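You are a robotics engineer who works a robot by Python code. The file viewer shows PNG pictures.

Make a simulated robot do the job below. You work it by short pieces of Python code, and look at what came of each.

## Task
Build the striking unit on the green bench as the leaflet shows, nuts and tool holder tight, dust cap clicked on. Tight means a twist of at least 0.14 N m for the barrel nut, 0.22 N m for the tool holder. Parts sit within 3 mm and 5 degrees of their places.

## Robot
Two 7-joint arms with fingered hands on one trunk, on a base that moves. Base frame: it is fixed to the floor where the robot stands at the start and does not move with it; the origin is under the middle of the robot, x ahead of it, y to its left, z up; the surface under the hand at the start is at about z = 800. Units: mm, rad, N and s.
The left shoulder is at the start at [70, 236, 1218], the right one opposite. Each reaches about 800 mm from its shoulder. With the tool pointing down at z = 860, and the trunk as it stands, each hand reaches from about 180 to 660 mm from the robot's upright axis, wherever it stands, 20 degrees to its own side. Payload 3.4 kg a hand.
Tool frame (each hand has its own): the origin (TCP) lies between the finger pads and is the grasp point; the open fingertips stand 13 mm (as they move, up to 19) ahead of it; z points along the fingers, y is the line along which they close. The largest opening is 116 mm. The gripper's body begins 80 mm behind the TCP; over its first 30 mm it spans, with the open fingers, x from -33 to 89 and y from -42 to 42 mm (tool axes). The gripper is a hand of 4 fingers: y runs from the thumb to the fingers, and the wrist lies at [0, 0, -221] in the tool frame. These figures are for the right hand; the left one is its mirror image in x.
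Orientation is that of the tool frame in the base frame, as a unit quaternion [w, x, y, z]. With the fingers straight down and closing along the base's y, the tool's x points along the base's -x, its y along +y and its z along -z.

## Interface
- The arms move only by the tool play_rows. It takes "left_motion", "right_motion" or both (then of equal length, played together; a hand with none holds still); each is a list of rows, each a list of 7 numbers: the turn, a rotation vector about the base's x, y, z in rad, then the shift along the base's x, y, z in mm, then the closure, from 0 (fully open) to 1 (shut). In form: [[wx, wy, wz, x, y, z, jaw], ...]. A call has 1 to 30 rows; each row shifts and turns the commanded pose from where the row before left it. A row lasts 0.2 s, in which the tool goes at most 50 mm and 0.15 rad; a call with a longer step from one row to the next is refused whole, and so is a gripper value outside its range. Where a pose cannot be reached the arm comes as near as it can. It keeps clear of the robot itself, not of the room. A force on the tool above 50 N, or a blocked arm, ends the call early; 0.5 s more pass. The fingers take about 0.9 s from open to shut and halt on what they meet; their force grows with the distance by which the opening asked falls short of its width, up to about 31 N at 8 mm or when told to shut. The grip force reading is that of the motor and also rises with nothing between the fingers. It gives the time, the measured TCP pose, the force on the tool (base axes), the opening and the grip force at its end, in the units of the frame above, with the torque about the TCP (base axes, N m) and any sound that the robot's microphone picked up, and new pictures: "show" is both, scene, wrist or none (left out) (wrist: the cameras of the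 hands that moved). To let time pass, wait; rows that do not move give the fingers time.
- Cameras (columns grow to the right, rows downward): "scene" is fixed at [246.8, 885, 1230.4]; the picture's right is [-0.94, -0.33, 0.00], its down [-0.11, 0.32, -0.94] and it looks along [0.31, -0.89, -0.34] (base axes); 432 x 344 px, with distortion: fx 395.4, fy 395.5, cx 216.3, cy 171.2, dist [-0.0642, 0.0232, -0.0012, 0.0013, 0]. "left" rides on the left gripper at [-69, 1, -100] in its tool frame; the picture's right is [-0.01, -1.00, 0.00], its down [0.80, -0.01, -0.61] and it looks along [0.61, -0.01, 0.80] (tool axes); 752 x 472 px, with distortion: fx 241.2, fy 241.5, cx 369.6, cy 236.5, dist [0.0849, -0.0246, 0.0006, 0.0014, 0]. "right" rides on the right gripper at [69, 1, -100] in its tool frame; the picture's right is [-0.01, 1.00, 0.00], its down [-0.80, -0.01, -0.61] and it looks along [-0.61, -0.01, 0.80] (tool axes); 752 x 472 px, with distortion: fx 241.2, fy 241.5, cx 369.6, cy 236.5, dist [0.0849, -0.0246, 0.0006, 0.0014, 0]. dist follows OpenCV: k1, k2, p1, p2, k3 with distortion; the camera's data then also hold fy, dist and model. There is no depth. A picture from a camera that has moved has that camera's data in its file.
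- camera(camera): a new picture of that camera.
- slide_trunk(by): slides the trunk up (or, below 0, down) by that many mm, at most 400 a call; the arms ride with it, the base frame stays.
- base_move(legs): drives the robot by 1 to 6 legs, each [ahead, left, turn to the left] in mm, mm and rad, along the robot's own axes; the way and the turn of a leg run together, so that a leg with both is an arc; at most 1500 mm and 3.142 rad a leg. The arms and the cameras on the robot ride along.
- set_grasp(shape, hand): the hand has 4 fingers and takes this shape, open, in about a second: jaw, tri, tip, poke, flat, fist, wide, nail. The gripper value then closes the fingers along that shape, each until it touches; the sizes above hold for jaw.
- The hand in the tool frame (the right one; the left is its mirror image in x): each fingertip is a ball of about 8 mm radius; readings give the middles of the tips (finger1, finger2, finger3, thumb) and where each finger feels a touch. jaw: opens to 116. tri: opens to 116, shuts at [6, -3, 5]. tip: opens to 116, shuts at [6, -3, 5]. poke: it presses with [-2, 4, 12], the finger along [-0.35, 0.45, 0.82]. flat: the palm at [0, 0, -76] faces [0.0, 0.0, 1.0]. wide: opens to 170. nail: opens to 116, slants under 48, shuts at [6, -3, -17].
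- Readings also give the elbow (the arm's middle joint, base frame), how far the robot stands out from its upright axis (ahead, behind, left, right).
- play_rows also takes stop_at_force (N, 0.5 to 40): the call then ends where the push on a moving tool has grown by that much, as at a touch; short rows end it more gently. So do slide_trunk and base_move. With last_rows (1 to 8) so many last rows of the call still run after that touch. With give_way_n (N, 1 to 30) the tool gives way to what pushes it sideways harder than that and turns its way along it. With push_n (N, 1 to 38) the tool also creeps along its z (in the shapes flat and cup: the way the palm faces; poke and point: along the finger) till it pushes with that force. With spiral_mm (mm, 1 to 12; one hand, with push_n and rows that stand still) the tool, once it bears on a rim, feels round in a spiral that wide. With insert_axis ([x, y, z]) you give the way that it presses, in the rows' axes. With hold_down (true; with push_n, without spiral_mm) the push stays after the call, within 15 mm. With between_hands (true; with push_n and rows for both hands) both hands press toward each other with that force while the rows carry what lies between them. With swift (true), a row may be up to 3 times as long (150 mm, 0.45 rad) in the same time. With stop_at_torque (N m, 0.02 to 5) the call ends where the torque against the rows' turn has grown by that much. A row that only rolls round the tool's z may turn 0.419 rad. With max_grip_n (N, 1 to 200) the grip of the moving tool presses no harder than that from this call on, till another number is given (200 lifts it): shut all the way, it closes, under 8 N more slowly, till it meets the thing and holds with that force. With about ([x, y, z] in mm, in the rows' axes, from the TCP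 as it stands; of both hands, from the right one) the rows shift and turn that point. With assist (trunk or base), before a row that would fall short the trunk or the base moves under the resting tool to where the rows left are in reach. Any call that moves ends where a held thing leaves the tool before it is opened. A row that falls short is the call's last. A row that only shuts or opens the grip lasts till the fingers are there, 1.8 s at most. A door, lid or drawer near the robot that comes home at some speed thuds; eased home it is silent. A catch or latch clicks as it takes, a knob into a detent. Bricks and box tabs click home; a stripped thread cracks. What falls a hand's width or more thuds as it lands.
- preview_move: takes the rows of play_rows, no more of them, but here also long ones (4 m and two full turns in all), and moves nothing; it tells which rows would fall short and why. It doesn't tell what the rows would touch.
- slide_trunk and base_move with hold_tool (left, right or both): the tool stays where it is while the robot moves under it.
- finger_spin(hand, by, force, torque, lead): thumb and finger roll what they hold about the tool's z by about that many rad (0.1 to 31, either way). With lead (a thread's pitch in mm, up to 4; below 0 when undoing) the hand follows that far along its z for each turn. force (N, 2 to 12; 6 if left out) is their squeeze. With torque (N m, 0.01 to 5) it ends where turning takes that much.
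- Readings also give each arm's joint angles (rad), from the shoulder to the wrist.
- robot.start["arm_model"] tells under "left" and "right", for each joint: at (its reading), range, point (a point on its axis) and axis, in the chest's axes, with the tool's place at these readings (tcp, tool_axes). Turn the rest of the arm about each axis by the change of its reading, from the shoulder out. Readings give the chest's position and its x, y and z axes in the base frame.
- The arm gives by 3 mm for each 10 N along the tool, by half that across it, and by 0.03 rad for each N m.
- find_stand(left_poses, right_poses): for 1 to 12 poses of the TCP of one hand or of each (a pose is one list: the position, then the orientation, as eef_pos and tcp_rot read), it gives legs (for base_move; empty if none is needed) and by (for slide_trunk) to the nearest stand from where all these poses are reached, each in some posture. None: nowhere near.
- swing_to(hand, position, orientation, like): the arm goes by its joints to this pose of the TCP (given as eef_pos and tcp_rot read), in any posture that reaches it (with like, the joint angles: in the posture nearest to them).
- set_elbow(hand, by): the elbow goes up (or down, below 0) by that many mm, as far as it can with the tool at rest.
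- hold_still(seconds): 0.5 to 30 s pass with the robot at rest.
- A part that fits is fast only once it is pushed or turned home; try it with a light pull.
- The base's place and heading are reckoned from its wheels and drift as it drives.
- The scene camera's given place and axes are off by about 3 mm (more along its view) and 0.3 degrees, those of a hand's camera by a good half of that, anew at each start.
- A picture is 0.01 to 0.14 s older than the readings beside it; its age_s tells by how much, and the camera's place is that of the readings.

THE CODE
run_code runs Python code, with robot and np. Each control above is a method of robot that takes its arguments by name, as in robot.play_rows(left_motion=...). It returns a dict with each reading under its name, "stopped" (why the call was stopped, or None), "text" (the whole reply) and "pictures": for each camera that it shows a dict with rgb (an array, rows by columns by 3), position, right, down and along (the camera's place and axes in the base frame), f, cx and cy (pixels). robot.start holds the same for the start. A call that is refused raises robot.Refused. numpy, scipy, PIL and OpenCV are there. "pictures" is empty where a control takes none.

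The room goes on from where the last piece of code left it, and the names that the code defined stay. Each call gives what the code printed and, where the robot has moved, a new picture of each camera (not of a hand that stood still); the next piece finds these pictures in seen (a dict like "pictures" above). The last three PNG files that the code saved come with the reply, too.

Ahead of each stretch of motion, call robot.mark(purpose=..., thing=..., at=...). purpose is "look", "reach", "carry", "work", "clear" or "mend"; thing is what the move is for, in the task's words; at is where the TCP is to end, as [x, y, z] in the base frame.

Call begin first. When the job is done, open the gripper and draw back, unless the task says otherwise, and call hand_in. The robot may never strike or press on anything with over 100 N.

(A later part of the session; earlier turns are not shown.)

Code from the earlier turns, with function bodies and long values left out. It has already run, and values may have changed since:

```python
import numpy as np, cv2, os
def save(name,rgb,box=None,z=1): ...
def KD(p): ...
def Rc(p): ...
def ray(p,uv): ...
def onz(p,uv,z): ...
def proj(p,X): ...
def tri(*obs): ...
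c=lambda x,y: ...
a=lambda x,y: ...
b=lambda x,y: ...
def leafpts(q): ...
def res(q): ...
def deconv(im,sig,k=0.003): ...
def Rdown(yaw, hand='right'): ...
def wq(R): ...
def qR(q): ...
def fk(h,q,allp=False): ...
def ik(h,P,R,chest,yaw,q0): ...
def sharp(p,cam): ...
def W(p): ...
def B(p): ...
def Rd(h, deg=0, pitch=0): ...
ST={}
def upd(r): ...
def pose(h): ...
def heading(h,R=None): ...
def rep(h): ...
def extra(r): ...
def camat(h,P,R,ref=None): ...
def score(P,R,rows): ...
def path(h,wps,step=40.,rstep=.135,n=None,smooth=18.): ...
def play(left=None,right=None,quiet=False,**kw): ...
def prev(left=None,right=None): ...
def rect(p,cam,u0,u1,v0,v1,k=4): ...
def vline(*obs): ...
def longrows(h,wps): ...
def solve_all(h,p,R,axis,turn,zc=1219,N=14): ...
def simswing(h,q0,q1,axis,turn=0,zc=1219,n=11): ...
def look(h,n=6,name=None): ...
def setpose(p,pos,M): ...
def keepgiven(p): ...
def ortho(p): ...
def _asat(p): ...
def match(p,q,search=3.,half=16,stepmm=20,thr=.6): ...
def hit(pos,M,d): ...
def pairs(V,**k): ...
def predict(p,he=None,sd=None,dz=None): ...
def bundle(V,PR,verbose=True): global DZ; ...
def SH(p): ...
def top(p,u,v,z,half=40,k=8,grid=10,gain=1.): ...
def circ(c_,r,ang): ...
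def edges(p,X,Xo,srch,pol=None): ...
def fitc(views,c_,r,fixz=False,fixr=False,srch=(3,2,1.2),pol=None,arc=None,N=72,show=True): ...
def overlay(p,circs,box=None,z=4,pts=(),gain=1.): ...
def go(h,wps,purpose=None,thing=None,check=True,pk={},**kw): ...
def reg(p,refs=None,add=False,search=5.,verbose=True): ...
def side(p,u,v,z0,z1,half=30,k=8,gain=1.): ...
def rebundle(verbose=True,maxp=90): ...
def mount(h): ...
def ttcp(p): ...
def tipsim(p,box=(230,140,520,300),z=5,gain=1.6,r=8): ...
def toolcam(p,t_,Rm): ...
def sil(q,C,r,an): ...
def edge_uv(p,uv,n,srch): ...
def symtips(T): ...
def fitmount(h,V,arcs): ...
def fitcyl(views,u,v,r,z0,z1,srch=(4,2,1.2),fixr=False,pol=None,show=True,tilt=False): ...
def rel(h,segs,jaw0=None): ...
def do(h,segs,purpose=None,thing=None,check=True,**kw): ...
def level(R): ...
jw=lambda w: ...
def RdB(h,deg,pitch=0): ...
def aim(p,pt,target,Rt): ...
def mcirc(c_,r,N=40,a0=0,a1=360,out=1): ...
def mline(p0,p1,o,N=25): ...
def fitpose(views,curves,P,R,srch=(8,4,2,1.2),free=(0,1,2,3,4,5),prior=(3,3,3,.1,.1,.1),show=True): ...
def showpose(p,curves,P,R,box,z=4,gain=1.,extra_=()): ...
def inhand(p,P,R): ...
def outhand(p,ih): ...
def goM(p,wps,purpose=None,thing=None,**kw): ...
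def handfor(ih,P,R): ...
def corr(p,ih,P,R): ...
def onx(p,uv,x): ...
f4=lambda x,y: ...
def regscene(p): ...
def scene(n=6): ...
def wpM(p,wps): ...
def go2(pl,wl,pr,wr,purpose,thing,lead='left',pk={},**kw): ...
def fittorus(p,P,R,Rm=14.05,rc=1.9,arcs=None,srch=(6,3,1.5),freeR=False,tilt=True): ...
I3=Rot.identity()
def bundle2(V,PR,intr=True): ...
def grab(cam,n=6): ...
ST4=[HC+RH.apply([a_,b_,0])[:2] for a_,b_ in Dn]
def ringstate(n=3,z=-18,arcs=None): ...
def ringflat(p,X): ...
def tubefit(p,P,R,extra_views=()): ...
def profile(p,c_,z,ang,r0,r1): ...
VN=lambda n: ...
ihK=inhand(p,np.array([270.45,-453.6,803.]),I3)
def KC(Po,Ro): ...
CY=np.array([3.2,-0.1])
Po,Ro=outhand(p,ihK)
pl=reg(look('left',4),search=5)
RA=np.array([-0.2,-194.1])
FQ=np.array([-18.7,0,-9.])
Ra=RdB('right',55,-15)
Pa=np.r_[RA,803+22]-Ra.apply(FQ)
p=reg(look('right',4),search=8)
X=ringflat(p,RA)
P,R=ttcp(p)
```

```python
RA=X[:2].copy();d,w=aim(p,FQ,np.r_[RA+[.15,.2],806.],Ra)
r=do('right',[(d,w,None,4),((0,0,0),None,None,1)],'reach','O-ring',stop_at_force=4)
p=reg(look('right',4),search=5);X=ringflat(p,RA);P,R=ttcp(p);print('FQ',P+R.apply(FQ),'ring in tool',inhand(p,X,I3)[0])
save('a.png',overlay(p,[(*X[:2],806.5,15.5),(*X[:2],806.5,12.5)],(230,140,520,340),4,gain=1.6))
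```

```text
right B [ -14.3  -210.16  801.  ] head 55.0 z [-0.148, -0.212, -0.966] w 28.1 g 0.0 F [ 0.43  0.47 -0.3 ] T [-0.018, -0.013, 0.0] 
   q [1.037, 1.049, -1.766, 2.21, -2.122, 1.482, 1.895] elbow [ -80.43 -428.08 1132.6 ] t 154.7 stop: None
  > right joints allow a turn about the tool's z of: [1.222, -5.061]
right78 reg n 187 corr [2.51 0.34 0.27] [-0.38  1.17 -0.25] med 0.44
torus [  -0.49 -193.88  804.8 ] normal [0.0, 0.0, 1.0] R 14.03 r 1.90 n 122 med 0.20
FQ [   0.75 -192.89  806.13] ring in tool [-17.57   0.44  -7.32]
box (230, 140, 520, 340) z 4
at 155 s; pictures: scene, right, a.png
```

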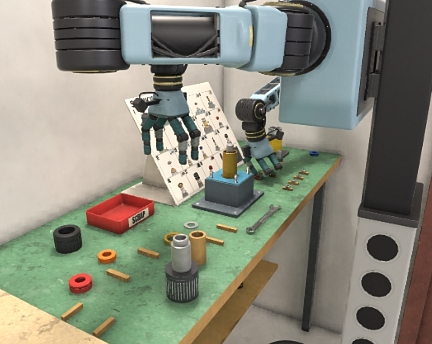

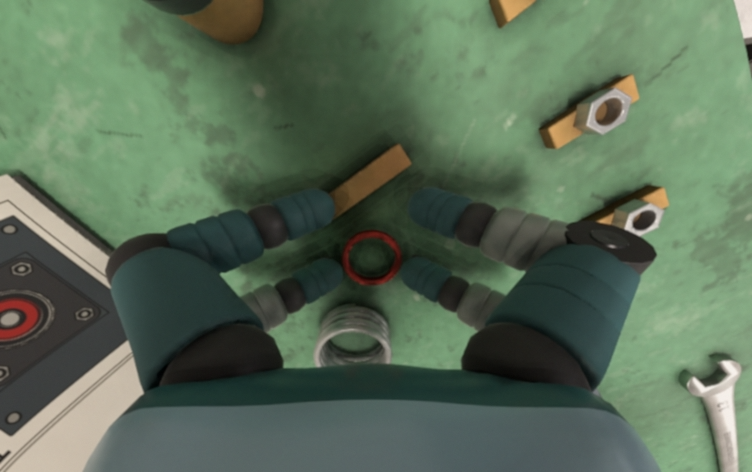

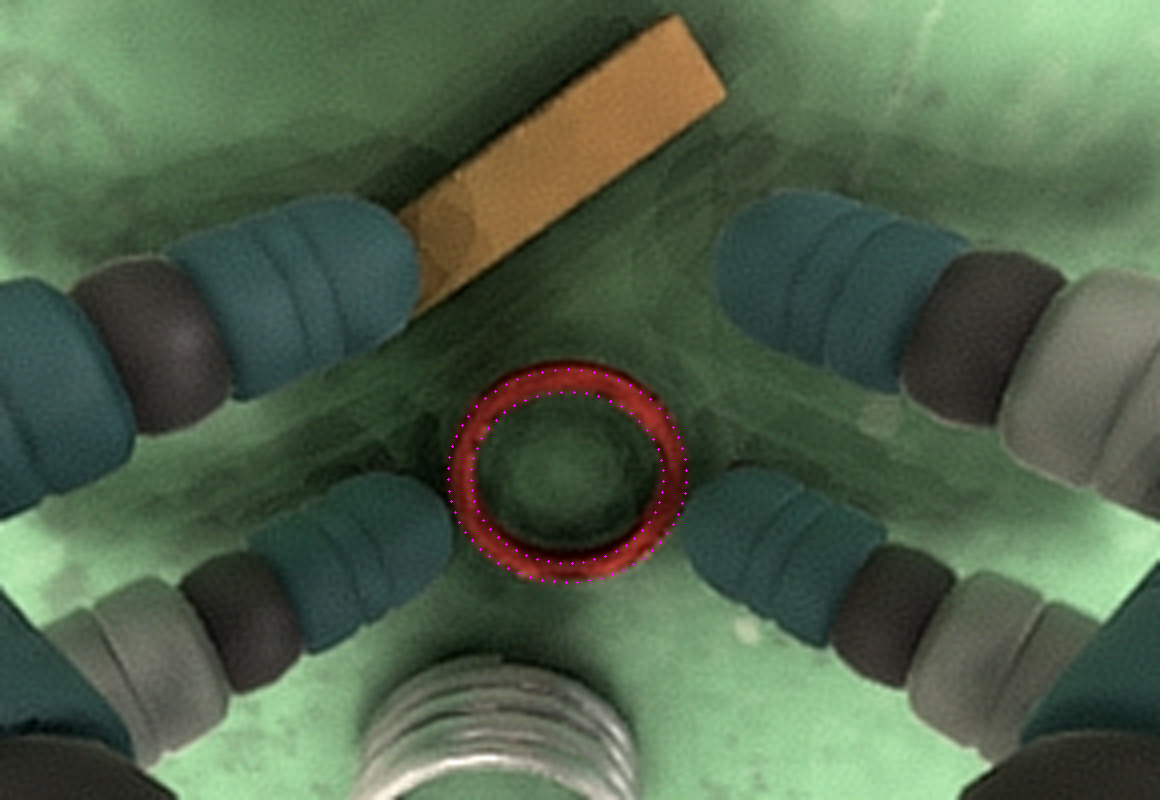

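```python
r=do('right',[((-1.0,-0.6,-0.5),None,None,1),((0,0,0),None,None,1)],'reach','O-ring')
r=do('right',[((0,0,0),None,None,4)],'reach','O-ring',push_n=7)
p=reg(look('right',4),search=5);X=ringflat(p,RA);P,R=ttcp(p);print('FQ',P+R.apply(FQ),'ring in tool',inhand(p,X,I3)[0],ST['right_fingertips'])
save('a.png',overlay(p,[(*X[:2],806.5,15.5),(*X[:2],806.5,12.5)],(230,140,520,340),4,gain=1.6))
```

```text
right B [ -16.41 -212.12  799.6 ] head 55.0 z [-0.149, -0.21, -0.966] w 28.1 g 0.1 F [-0.36 -0.26 -0.3 ] T [0.03, 0.005, 0.02] 
   q [1.033, 1.052, -1.768, 2.213, -2.128, 1.478, 1.895] elbow [ -80.37 -430.3  1133.3 ] t 155.6 stop: None
  > right joints allow a turn about the tool's z of: [1.222, -5.061]
right B [ -16.24 -212.6   797.3 ] head 55.0 z [-0.146, -0.208, -0.967] w 29.0 g 0.0 F [ 0.13 -0.18  7.8 ] T [0.091, -0.127, -0.01] 
   q [1.028, 1.054, -1.77, 2.21, -2.136, 1.47, 1.894] elbow [ -79.83 -433.05 1129.4 ] t 157.0 stop: None
  > right_touch: [-, [-23.2, 20.3, -8.6], [-23.4, -20.4, -9.3], [13.8, -20.9, -9.2]]
  > right joints allow a turn about the tool's z of: [1.222, -5.061]
right79 reg n 175 corr [ 1.66 -0.31 -0.06] [-0.56 -0.18 -0.45] med 0.43
torus [  -0.46 -193.81  804.8 ] normal [0.0, 0.0, 1.0] R 14.03 r 1.91 n 122 med 0.18
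FQ [  -1.32 -193.83  802.66] ring in tool [-18.65  -0.7  -11.19] [[18.9, 23.3, -17.2], [-19.4, 22.7, -18.0], [-18.4, -21.9, -18.1], [19.3, -22.1, -17.6]]
box (230, 140, 520, 340) z 4
at 157 s; pictures: scene, right, a.png
```

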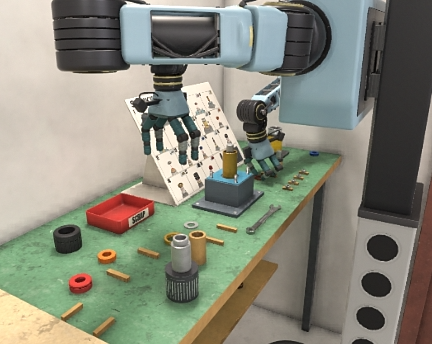

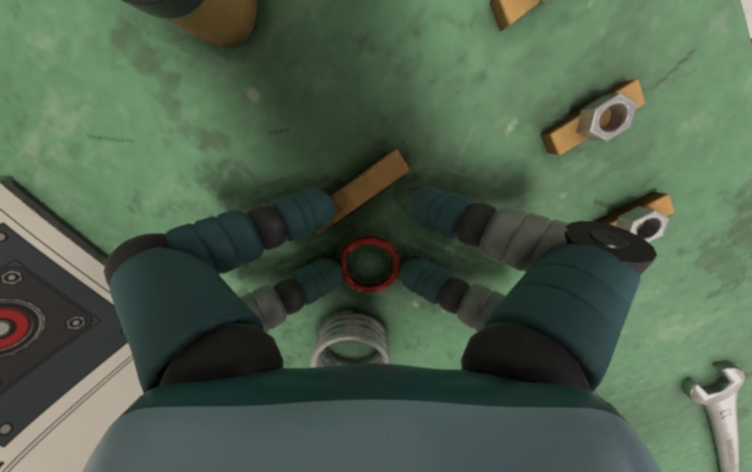

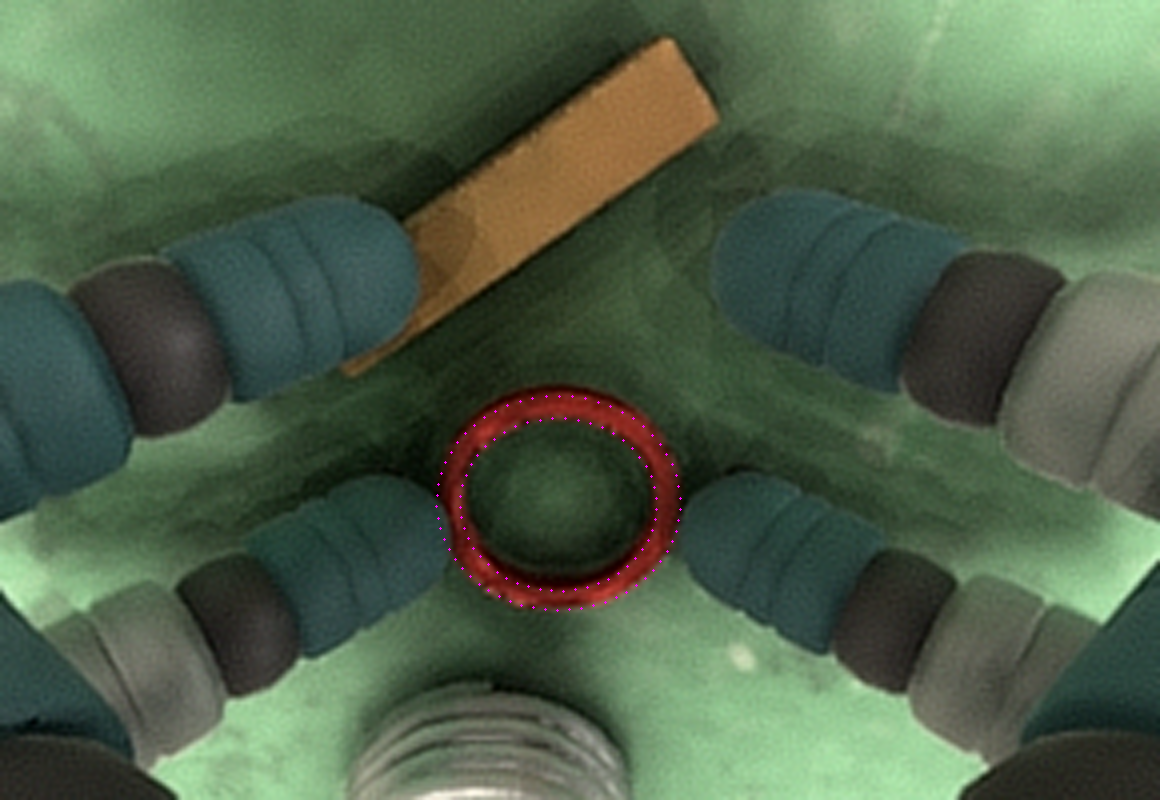

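```python
P,R=ttcp(p);d,w=aim(p,[-23.3,0,-9],P+R.apply([-23.3,0,-9])+[.4,-.3,0],RdB('right',55,-16.5))
r=do('right',[(d,w,None,1),((0,0,0),None,None,2)],'reach','O-ring',push_n=6)
print(ST['right_touch'])
if ST['right_touch'][3] is None or ST['right_touch'][3]=='-':
    r=do('right',[((0,0,0),None,1.,1),((0,0,0),None,None,2)],'reach','O-ring',push_n=7,max_grip_n=18)
p=reg(look('right',4),search=5);X=ringflat(p,RA);P,R=ttcp(p);print('FQ',P+R.apply(FQ),'ring in tool',inhand(p,X,I3)[0],ST['right_fingertips'])
save('a.png',overlay(p,[(*X[:2],806.5,15.5),(*X[:2],806.5,12.5)],(230,140,520,340),4,gain=1.6))
```

```text
right B [ -14.62 -211.33  797.8 ] head 55.0 z [-0.163, -0.226, -0.961] w 27.8 g 0.0 F [-0.27 -0.85  8.5 ] T [0.193, -0.131, -0.02] 
   q [1.031, 1.035, -1.766, 2.192, -2.114, 1.496, 1.894] elbow [ -76.12 -425.87 1126.4 ] t 158.1 stop: None
  > right_touch: [-, [-22.7, 20.7, -8.5], [-22.8, -20.1, -8.6], -]
  > right joints allow a turn about the tool's z of: [1.222, -5.061]
[None, [-22.7, 20.7, -8.5], [-22.8, -20.1, -8.6], None]
right B [ -14.57 -211.62  797.4 ] head 55.0 z [-0.166, -0.228, -0.96] w 4.4 g 5.4 F [-0.46 -0.28  7.7 ] T [0.151, -0.118, 0.04] 
   q [1.031, 1.033, -1.766, 2.19, -2.114, 1.496, 1.892] elbow [ -76.12 -425.87 1126.4 ] t 163.7 stop: None
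  > right_touch: [-, [-20.7, 15.0, -12.4], [-19.6, -13.7, -12.2], -]
  > right joints allow a turn about the tool's z of: [1.222, -5.061]
right80 reg n 204 corr [ 1.66 -0.59 -0.58] [-1.22  0.14  0.16] med 0.37
torus [  -1.01 -193.54  804.8 ] normal [0.0, 0.0, 1.0] R 14.01 r 1.92 n 112 med 0.21
FQ [  -0.78 -194.21  802.84] ring in tool [-18.55   0.58 -11.  ] [[19.2, 6.3, -18.8], [-19.3, 18.0, -18.1], [-18.9, -16.7, -19.5], [19.7, -5.3, -18.5]]
box (230, 140, 520, 340) z 4
at 164 s; pictures: scene, right, a.png
```

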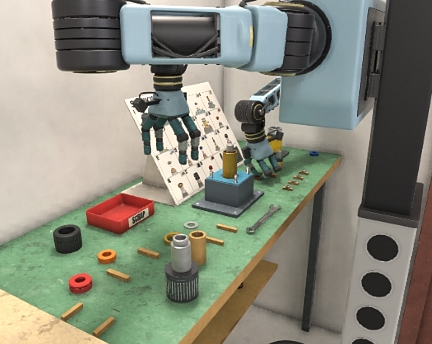

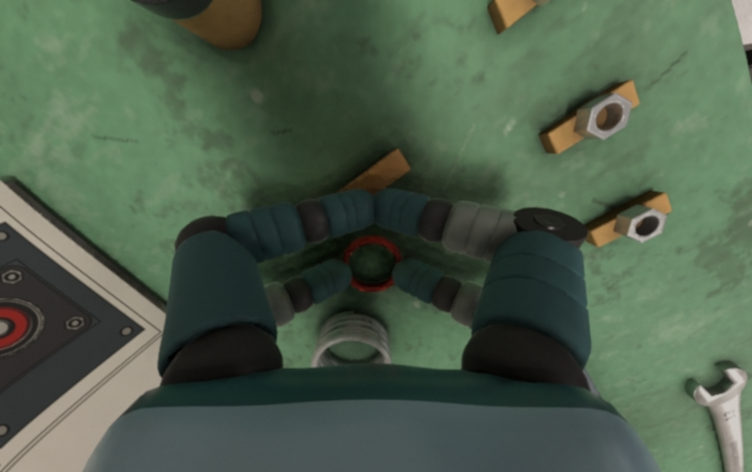

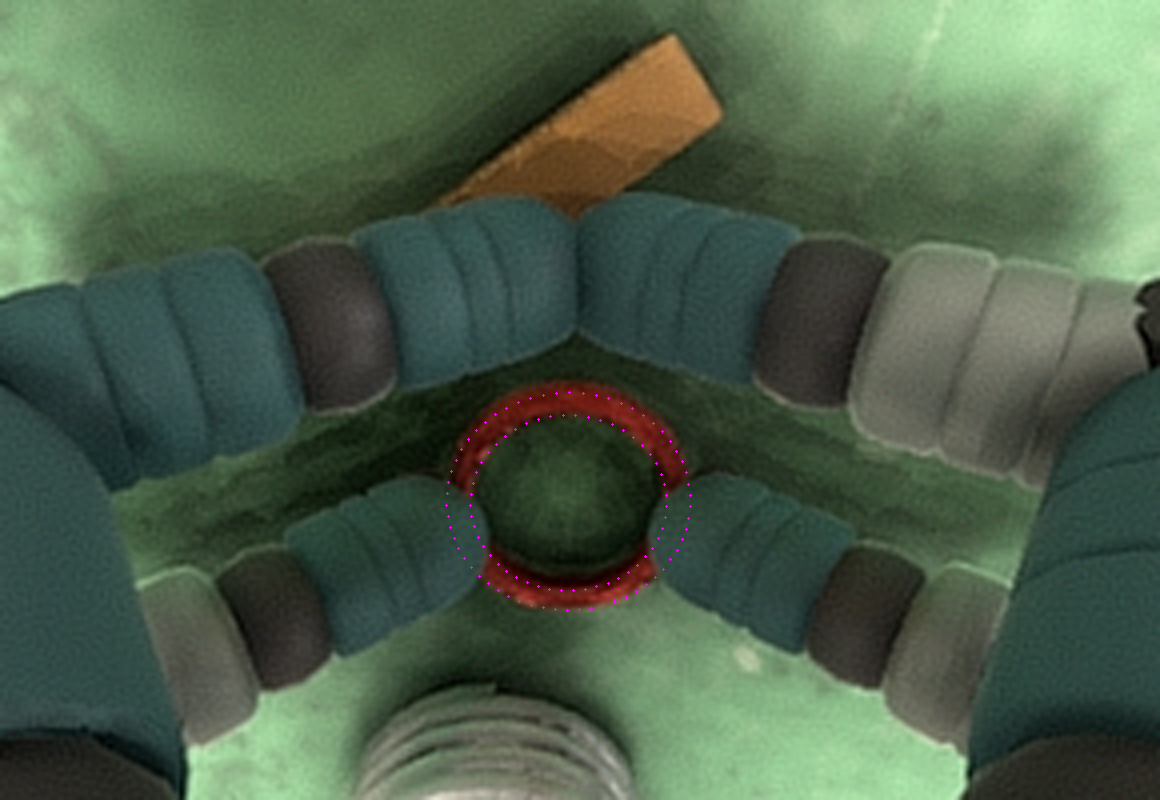

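```python
r=do('right',[((0,0,3),None,None,1),((0,0,4),None,None,1),((0,0,0),None,None,2)],'carry','O-ring',max_grip_n=8)
def ringF(n=3,R0=I3,z=-10):
    p=reg(look('right',n),search=8,verbose=False);P,R=ttcp(p);Po,Ro=fittorus(p,P+R.apply([-18.7,0,z]),R0,Rm=14.02,arcs=[(-5,115),(195,275)],srch=(6,4,2,1.2));ih=inhand(p,Po,Ro);print('in hand',ih[0],'normal in tool',ih[1].apply([0,0,1]).round(3).tolist());return p,ih
p,ih=ringF();print(ST['right_fingertips'])
Po,Ro=outhand(p,ih)
save('a.png',overlay(p,[(*Po,14.02)],(230,140,520,340),4,gain=1.6))
```

```text
right B [ -16.56 -214.98  801.8 ] head 55.0 z [-0.168, -0.231, -0.958] w 3.2 g 8.1 F [-0.61  0.   -0.6 ] T [-0.01, -0.002, -0.03] 
   q [1.038, 1.038, -1.761, 2.204, -2.105, 1.511, 1.895] elbow [ -74.12 -425.75 1130.2 ] t 164.8 stop: None
  > right_touch: [-, [-19.4, 15.1, -10.6], [-19.9, -15.6, -10.1], -]
  > right joints allow a turn about the tool's z of: [1.222, -5.061]
torus [  -1.   -194.09  807.07] normal [-0.069, 0.019, 0.997] R 14.02 r 1.84 n 92 med 0.33
in hand [-19.32   0.53  -9.15] normal in tool [0.308, 0.071, -0.949]
[[19.2, 6.3, -18.8], [-19.3, 18.0, -18.1], [-19.2, -17.0, -18.8], [19.5, -4.9, -17.7]]
box (230, 140, 520, 340) z 4
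at 165 s; pictures: scene, right, a.png
```

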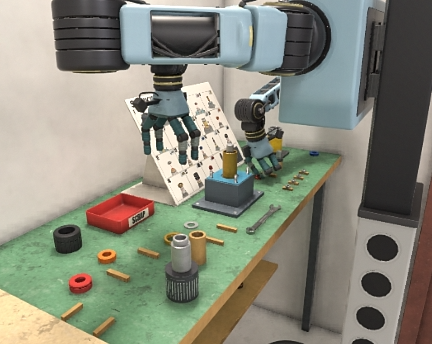

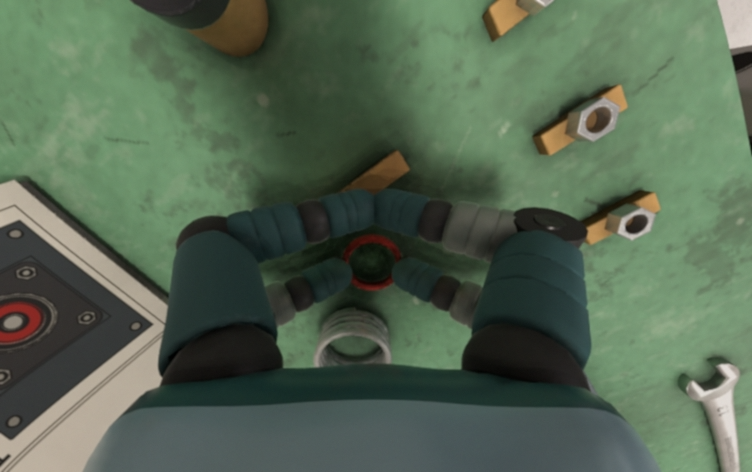

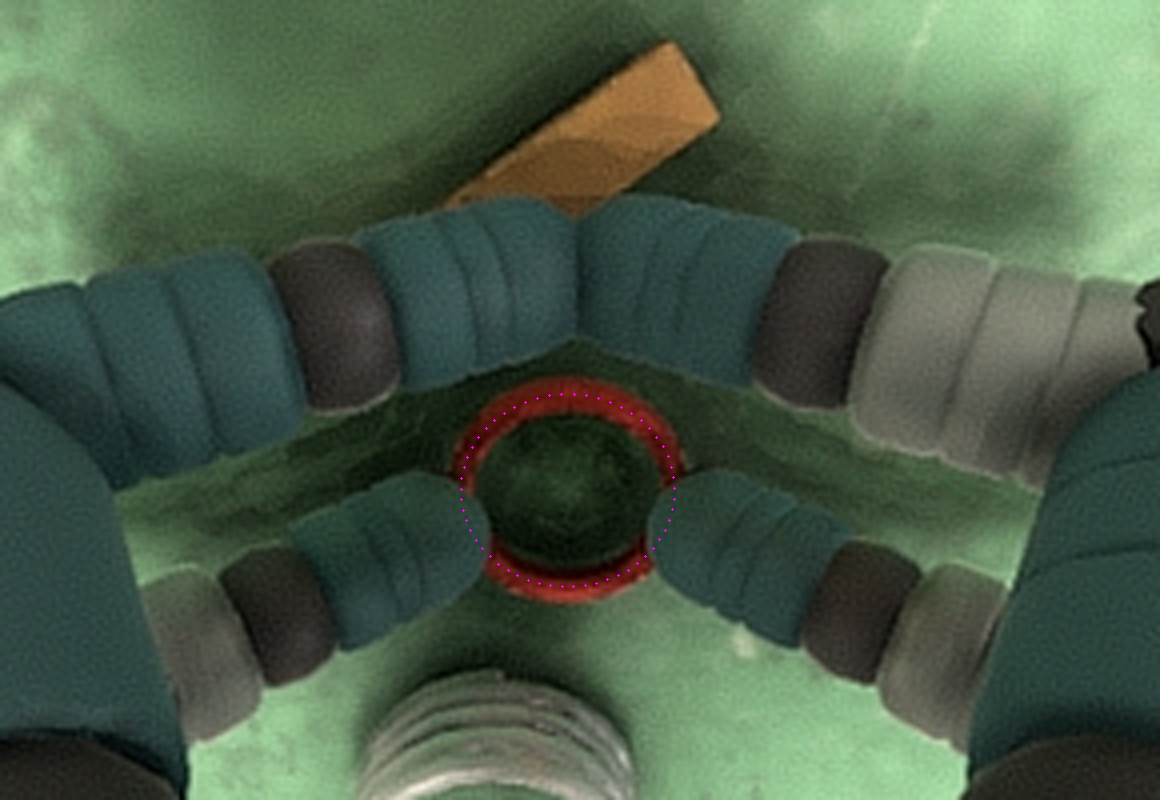

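```python
ih0=ih
r=do('right',[((-6,5,4),None,None,1),((-35,31,8),None,None,3),((0,0,0),None,None,3)],'carry','O-ring')
p,ih=ringF();print(ST['right_fingertips'])
Po,Ro=outhand(p,ih)
save('a.png',overlay(p,[(*Po,14.02)],(230,140,520,340),4,gain=1.6))
```

```text
right B [ -57.19 -178.49  815.9 ] head 55.0 z [-0.168, -0.231, -0.958] w 3.7 g 8.1 F [-0.77  0.38 -0.2 ] T [-0.005, -0.031, -0.02] 
   q [0.997, 0.967, -1.772, 2.327, -2.145, 1.59, 2.08] elbow [ -70.16 -414.47 1113.  ] t 166.3 stop: None
  > right_touch: [-, [-19.1, 15.7, -9.7], [-20.0, -15.0, -9.7], -]
  > right joints allow a turn about the tool's z of: [1.047, -5.236]
torus [ -42.18 -159.48  820.5 ] normal [0.003, 0.031, 1.0] R 14.02 r 1.88 n 100 med 0.30
in hand [-18.88   0.45  -9.48] normal in tool [0.26, 0.018, -0.965]
[[19.2, 6.3, -18.8], [-19.3, 18.0, -18.1], [-19.2, -17.0, -18.8], [19.5, -4.9, -17.7]]
box (230, 140, 520, 340) z 4
at 166 s; pictures: scene, right, a.png
```

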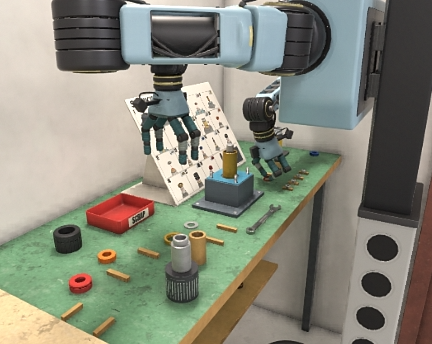

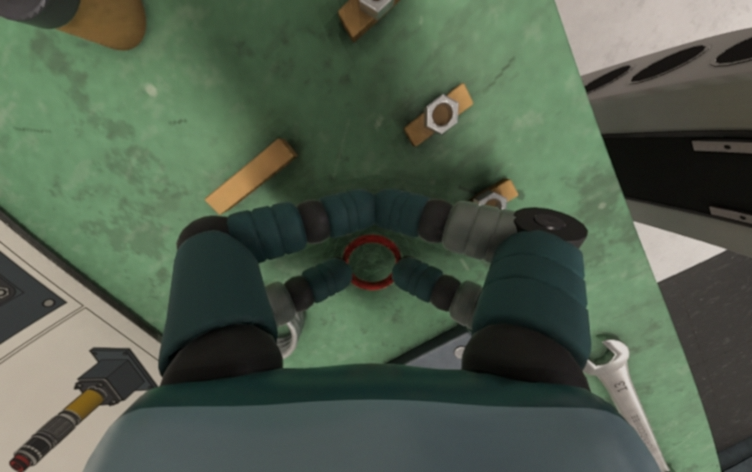

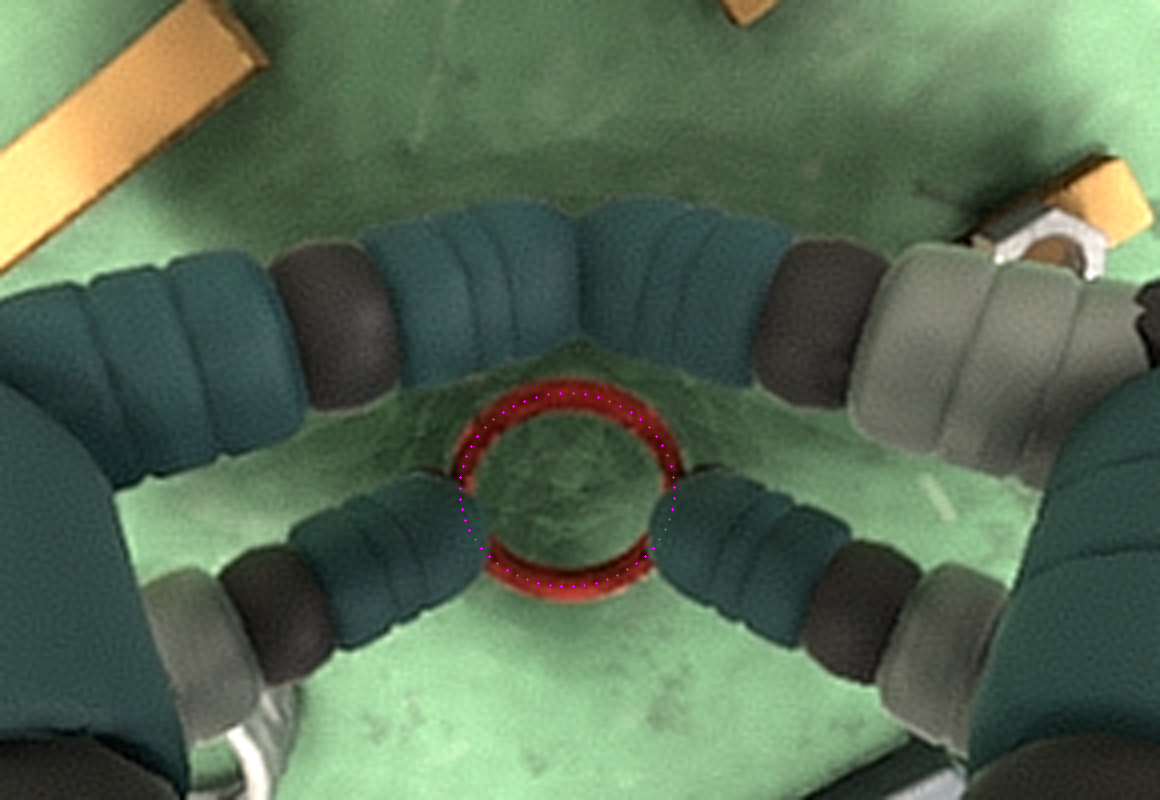

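```python
ihR=(np.array([-19.1,0.5,-9.35]),ih[1])
CY=np.array([3.7,-0.2]);Rr=RdB('right',55,-16.5);Pr=np.r_[CY+[.3,0],968.]-Rr.apply(ihR[0]);print(Pr)
P,R=ttcp(p)
r=goM(p,[((-50,-160,900),Rr),((-25,-85,968),Rr),(Pr,Rr)],'carry','O-ring',pk=dict(step=24.,smooth=25.))
p,ih=ringF();print(ST['right_fingertips'])
Po,Ro=outhand(p,ih);pl=reg(look('left',4),search=5)
save('a.png',overlay(p,[(*Po,14.02),(*CY,940.5,19),(*CY,940.5,16),(4.3,-.3,958.5,9)]+[(s[0],s[1],893.4,4) for s in ST4],(230,100,520,340),4,gain=1.6))
save('b.png',side(pl,*CY,900,980,half=40,k=10,gain=1.3))
```

```text
[ -7.62 -17.66 964.46]
right B [ -9.99 -17.82 961.8 ] head 55.5 z [-0.163, -0.232, -0.959] w 3.7 g 7.7 F [-0.46 -0.28 -0.4 ] T [-0.03, -0.005, 0.01] 
   q [1.489, 0.337, -1.653, 2.086, -1.491, 1.716, 2.368] elbow [  53.48 -270.53 1192.9 ] t 169.5 stop: None
  > right_touch: [-, [-19.8, 15.8, -9.0], [-20.1, -15.6, -9.1], -]
  > right joints allow a turn about the tool's z of: [0.698, -5.236]
torus [  3.68   1.1  966.64] normal [0.03, 0.048, 0.998] R 14.02 r 1.88 n 100 med 0.28
in hand [-18.7    0.33  -9.64] normal in tool [0.229, 0.003, -0.973]
[[19.2, 6.3, -18.8], [-19.3, 18.0, -18.1], [-19.2, -17.0, -18.8], [19.5, -4.9, -17.7]]
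left84 reg n 1328 corr [ 1.58 -0.61 -0.3 ] [-0.23  0.41  0.21] med 0.27
box (230, 100, 520, 340) z 4
at 169 s; pictures: scene, right, a.png, b.png
```

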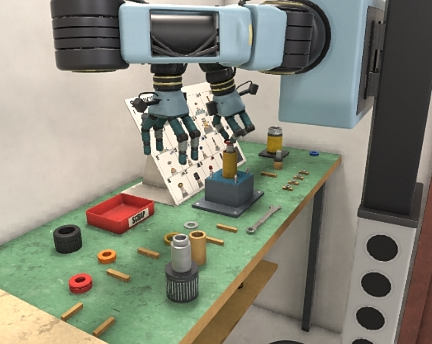

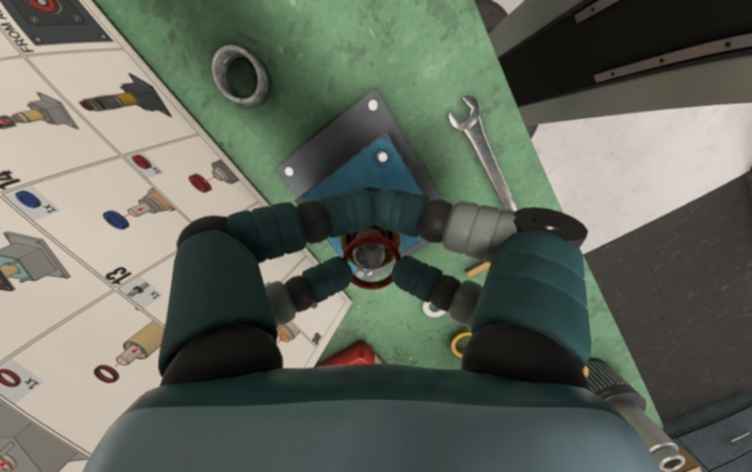

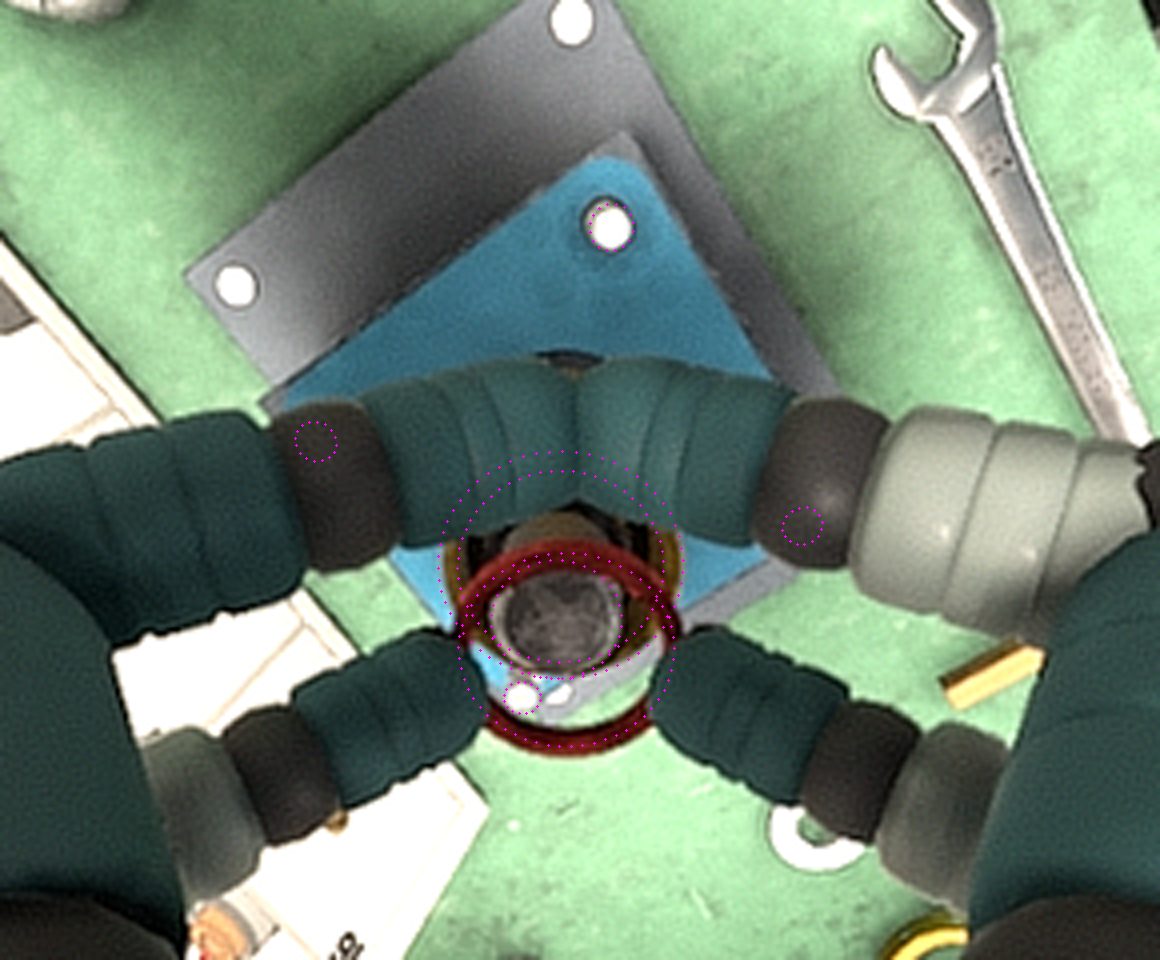

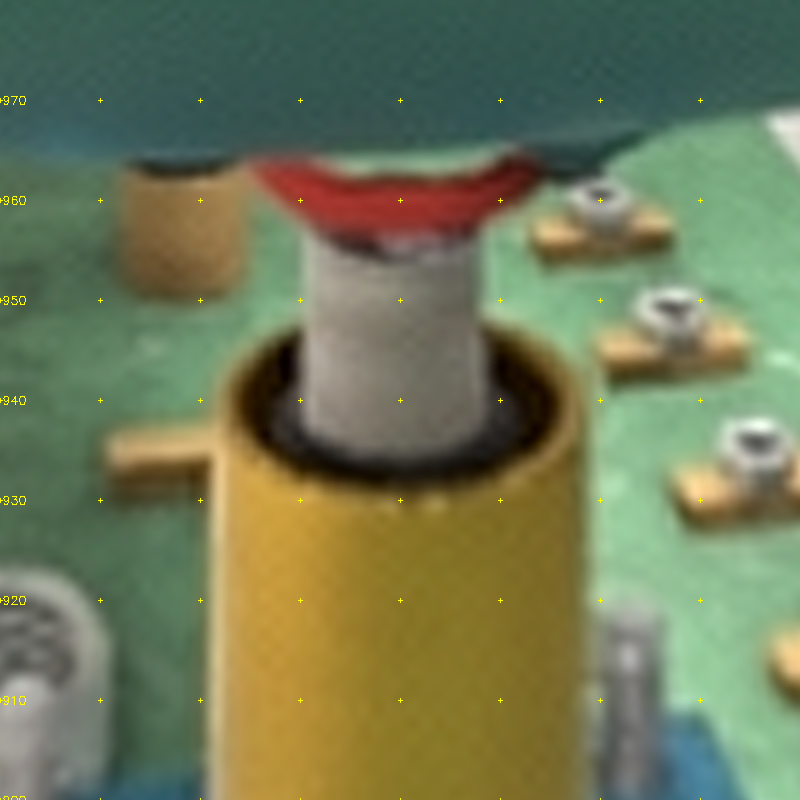

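```python
ihR=(np.array([-18.8,0.4,-9.55]),ih[1])
Rr=RdB('right',55.5,-14.5);d,w=aim(p,ihR[0],np.r_[4.2,-0.2,945.],Rr);print(d)
r=do('right',[(np.r_[d[:2],-4],w,None,1),((0,0,d[2]+4),None,None,4),((0,0,0),None,None,1)],'carry','O-ring',stop_at_force=3)
p,ih=ringF();print(ST['right_fingertips'])
Po,Ro=outhand(p,ih);pl=reg(look('left',4),search=5)
save('a.png',overlay(p,[(*Po,14.02),(*CY,940.5,19),(4.3,-.3,958.5,9)]+[(s[0],s[1],893.4,4) for s in ST4],(290,180,450,330),7,gain=1.9))
save('b.png',side(pl,*CY,900,980,half=40,k=10,gain=1.3))
```

```text
[  0.64  -1.3  -22.24]
right B [-10.6  -19.03 939.6 ] head 55.6 z [-0.141, -0.214, -0.967] w 3.7 g 7.5 F [-0.56  0.32  0.5 ] T [0.0, 0.0, 0.0] 
   q [1.456, 0.356, -1.696, 2.101, -1.569, 1.667, 2.363] elbow [  48.05 -276.38 1186.3 ] t 171.0 stop: None
  > right_touch: [-, [-20.3, 15.9, -8.9], [-19.8, -15.3, -9.3], -]
  > right joints allow a turn about the tool's z of: [0.524, -5.236]
torus [  1.49  -4.99 951.95] normal [-0.214, 0.034, 0.976] R 14.02 r 2.59 n 56 med 0.34
in hand [-11.86   0.05 -15.22] normal in tool [0.339, 0.193, -0.921]
[[19.2, 6.3, -18.8], [-19.3, 18.0, -18.1], [-19.2, -17.0, -18.8], [19.5, -4.9, -17.7]]
left86 reg n 1335 corr [ 1.53 -0.48 -0.32] [-0.38  0.38  0.26] med 0.28
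box (290, 180, 450, 330) z 7
at 171 s; pictures: scene, right, a.png, b.png
```

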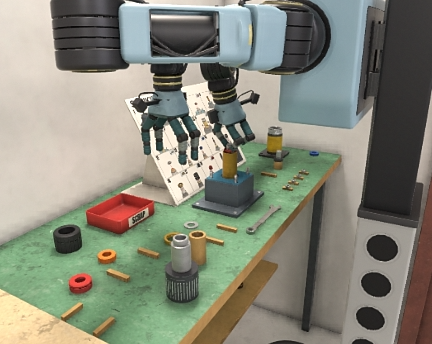

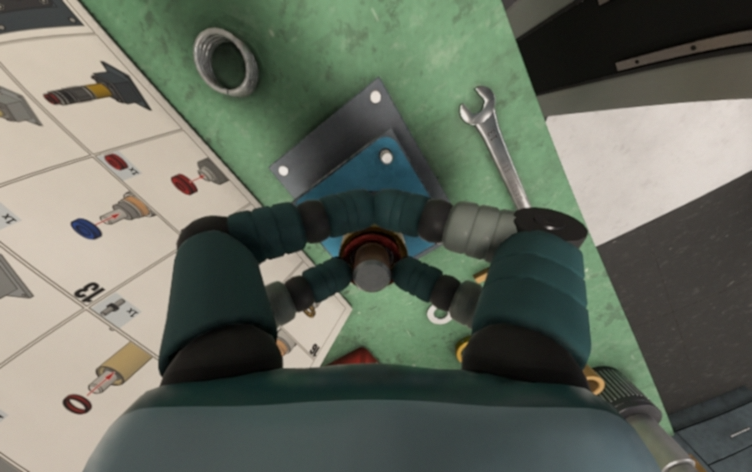

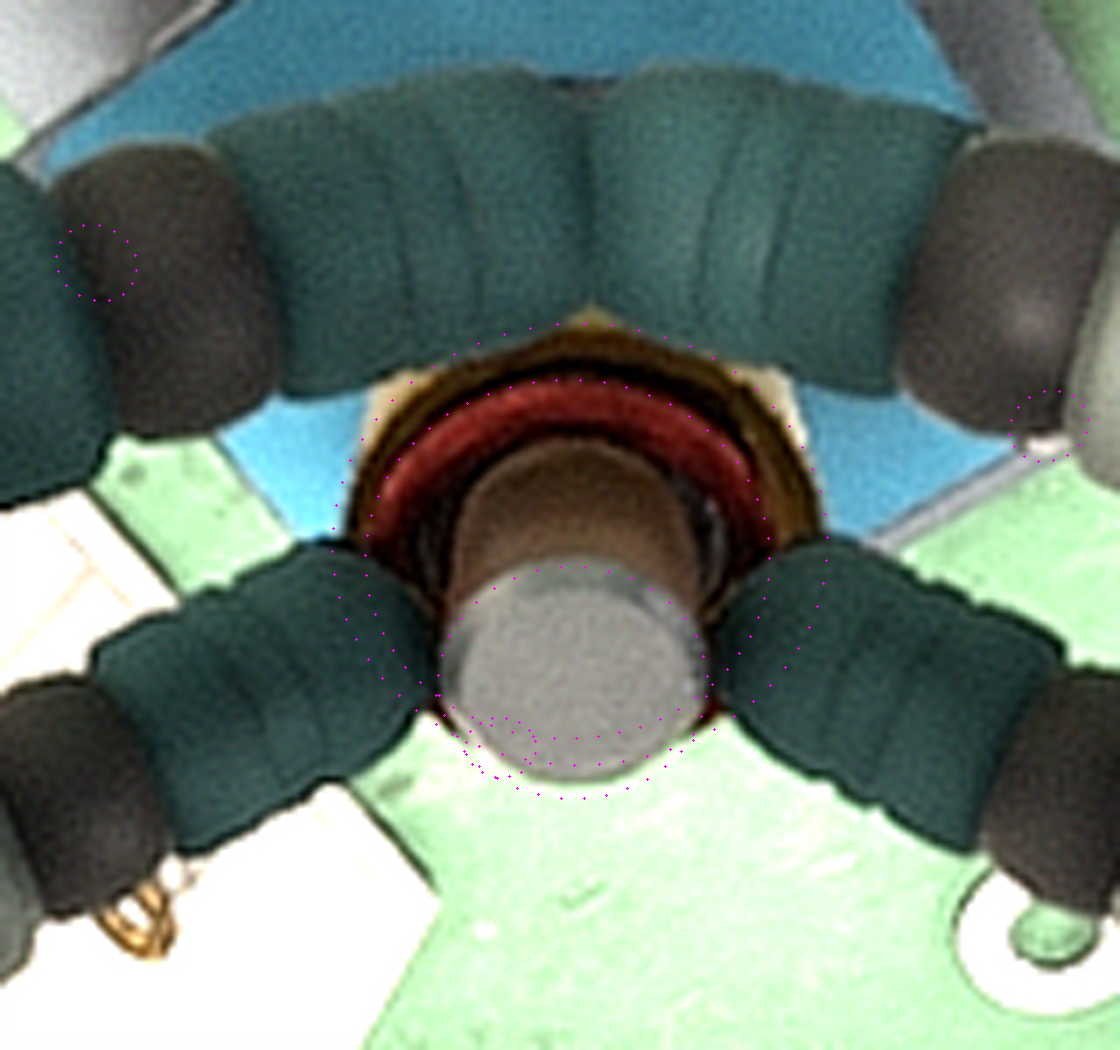

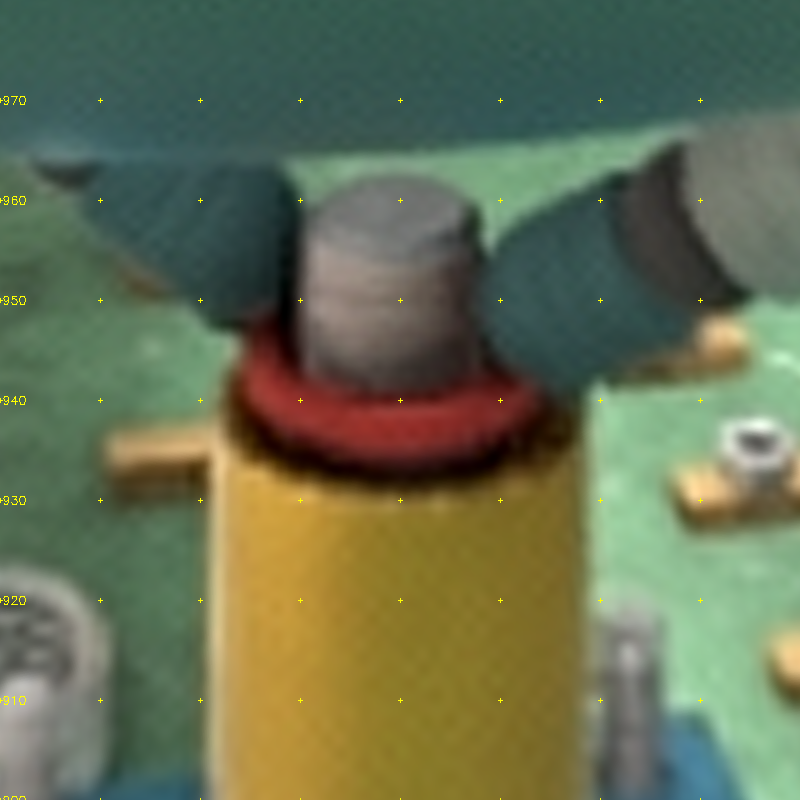

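```python
Po,Ro=outhand(p,ihR);print(Po)
r=do('right',[((-0.4,0.2,-1.5),None,None,1),((0,0,-1),None,None,1),((0,0,-1),None,None,1)],'carry','O-ring',stop_at_force=1.5)
p=reg(look('right',4),search=5);Po,Ro=outhand(p,ihR);print(Po,ST['right_fingertips']);pl=reg(look('left',4),search=5)
save('a.png',overlay(p,[(*Po,14.02),(*CY,940.5,19),(4.3,-.3,958.5,9)]+[(s[0],s[1],893.4,4) for s in ST4],(290,180,450,330),7,gain=1.9))
save('b.png',side(pl,*CY,900,980,half=40,k=10,gain=1.3))
```

```text
[  4.21  -0.48 944.7 ]
right B [-10.5  -19.02 936.2 ] head 55.6 z [-0.142, -0.213, -0.967] w 3.7 g 7.4 F [ 0.34 -0.25  0.2 ] T [0.033, -0.015, -0.03] 
   q [1.45, 0.356, -1.703, 2.1, -1.576, 1.662, 2.363] elbow [  48.95 -273.8  1179.7 ] t 172.1 stop: None
  > right_touch: [-, [-19.6, 16.1, -9.5], [-19.5, -15.3, -9.4], -]
  > right joints allow a turn about the tool's z of: [0.524, -5.236]
right87 reg n 493 corr [ 0.65 -1.28 -1.2 ] [-0.54 -2.37 -1.35] med 0.3
[  3.67  -0.54 941.88] [[19.2, 6.3, -18.8], [-19.3, 18.0, -18.1], [-19.2, -17.0, -18.8], [19.5, -4.9, -17.7]]
left88 reg n 1323 corr [ 1.61 -0.5  -0.3 ] [-0.37  0.38  0.24] med 0.28
box (290, 180, 450, 330) z 7
at 172 s; pictures: scene, a.png, b.png
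```

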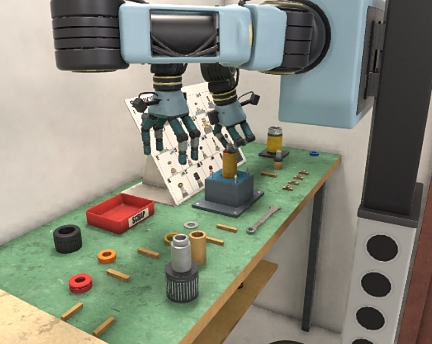

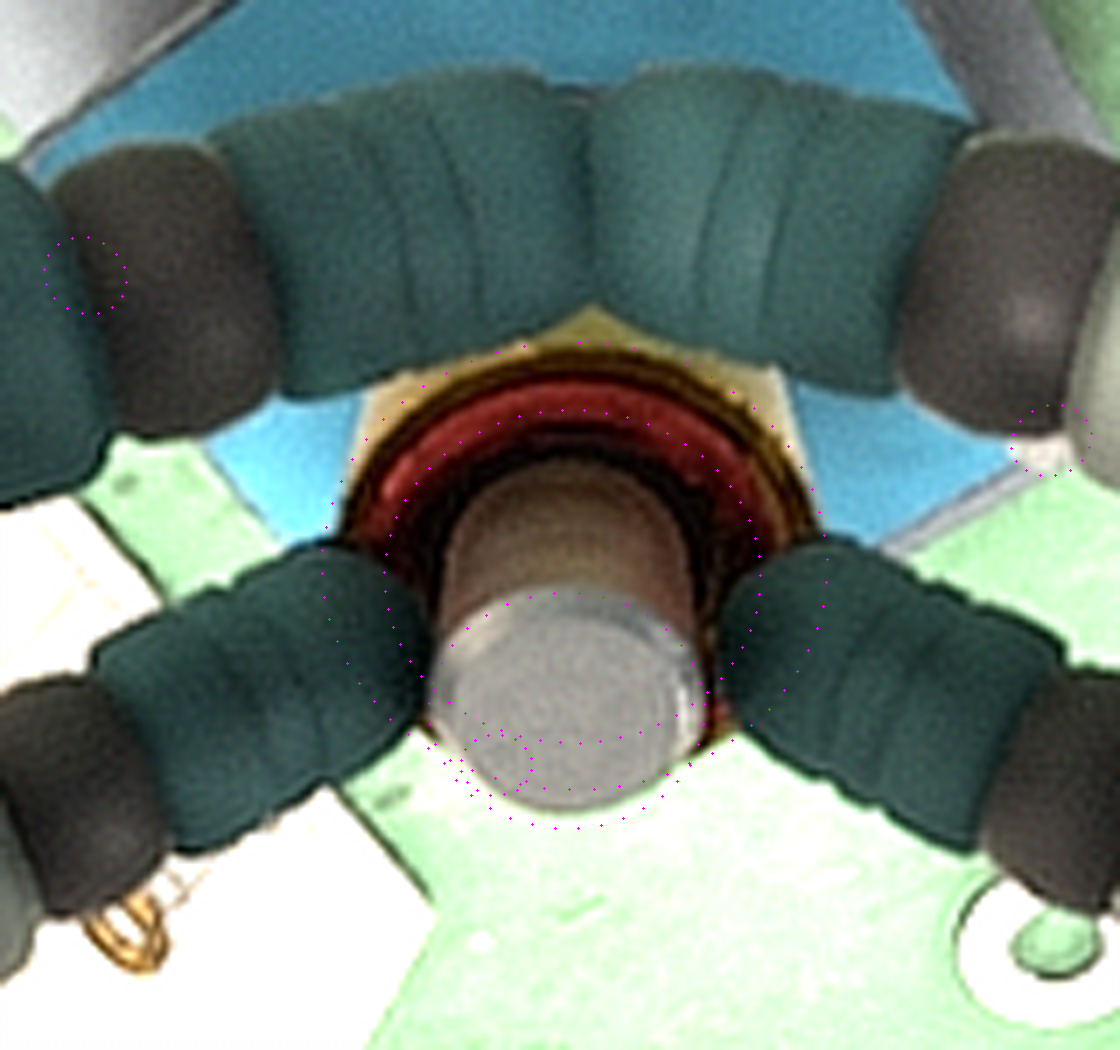

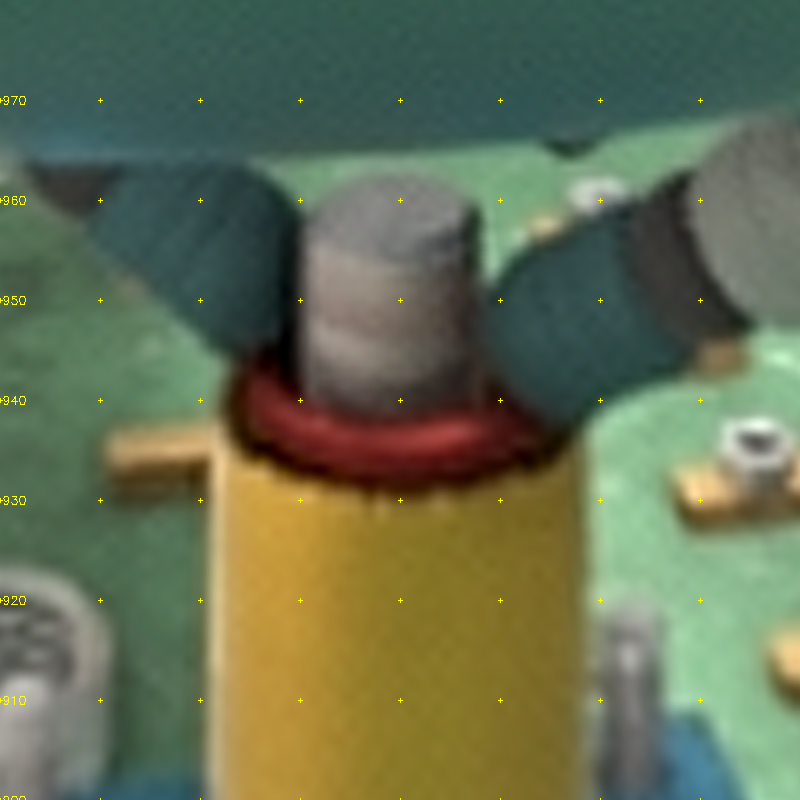

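```python
r=do('right',[((0,0,0),None,jw(30),1),((0,0,0),None,None,1),((0,0,26),None,None,3)],'clear','O-ring')
p=reg(look('right',6),search=5);pl=reg(look('left',6),search=5)
save('a.png',overlay(p,[],(290,180,450,330),7,gain=2.2))
save('b.png',side(pl,*CY,900,980,half=40,k=10,gain=1.6))
```

```text
right B [ -9.54 -19.37 960.9 ] head 55.6 z [-0.141, -0.214, -0.967] w 30.2 g 0.0 F [-0.03 -0.41 -0.1 ] T [0.0, 0.0, -0.01] 
   q [1.489, 0.36, -1.651, 2.117, -1.513, 1.7, 2.375] elbow [  47.09 -273.59 1194.8 ] t 174.3 stop: None
  > right joints allow a turn about the tool's z of: [0.698, -5.236]
right89 reg n 569 corr [ 1.13 -1.23  0.48] [-0.24 -0.13 -2.53] med 0.28
left90 reg n 1343 corr [ 1.55 -0.49 -0.33] [-0.39  0.34  0.28] med 0.27
box (290, 180, 450, 330) z 7
at 174 s; pictures: scene, right, a.png, b.png
```

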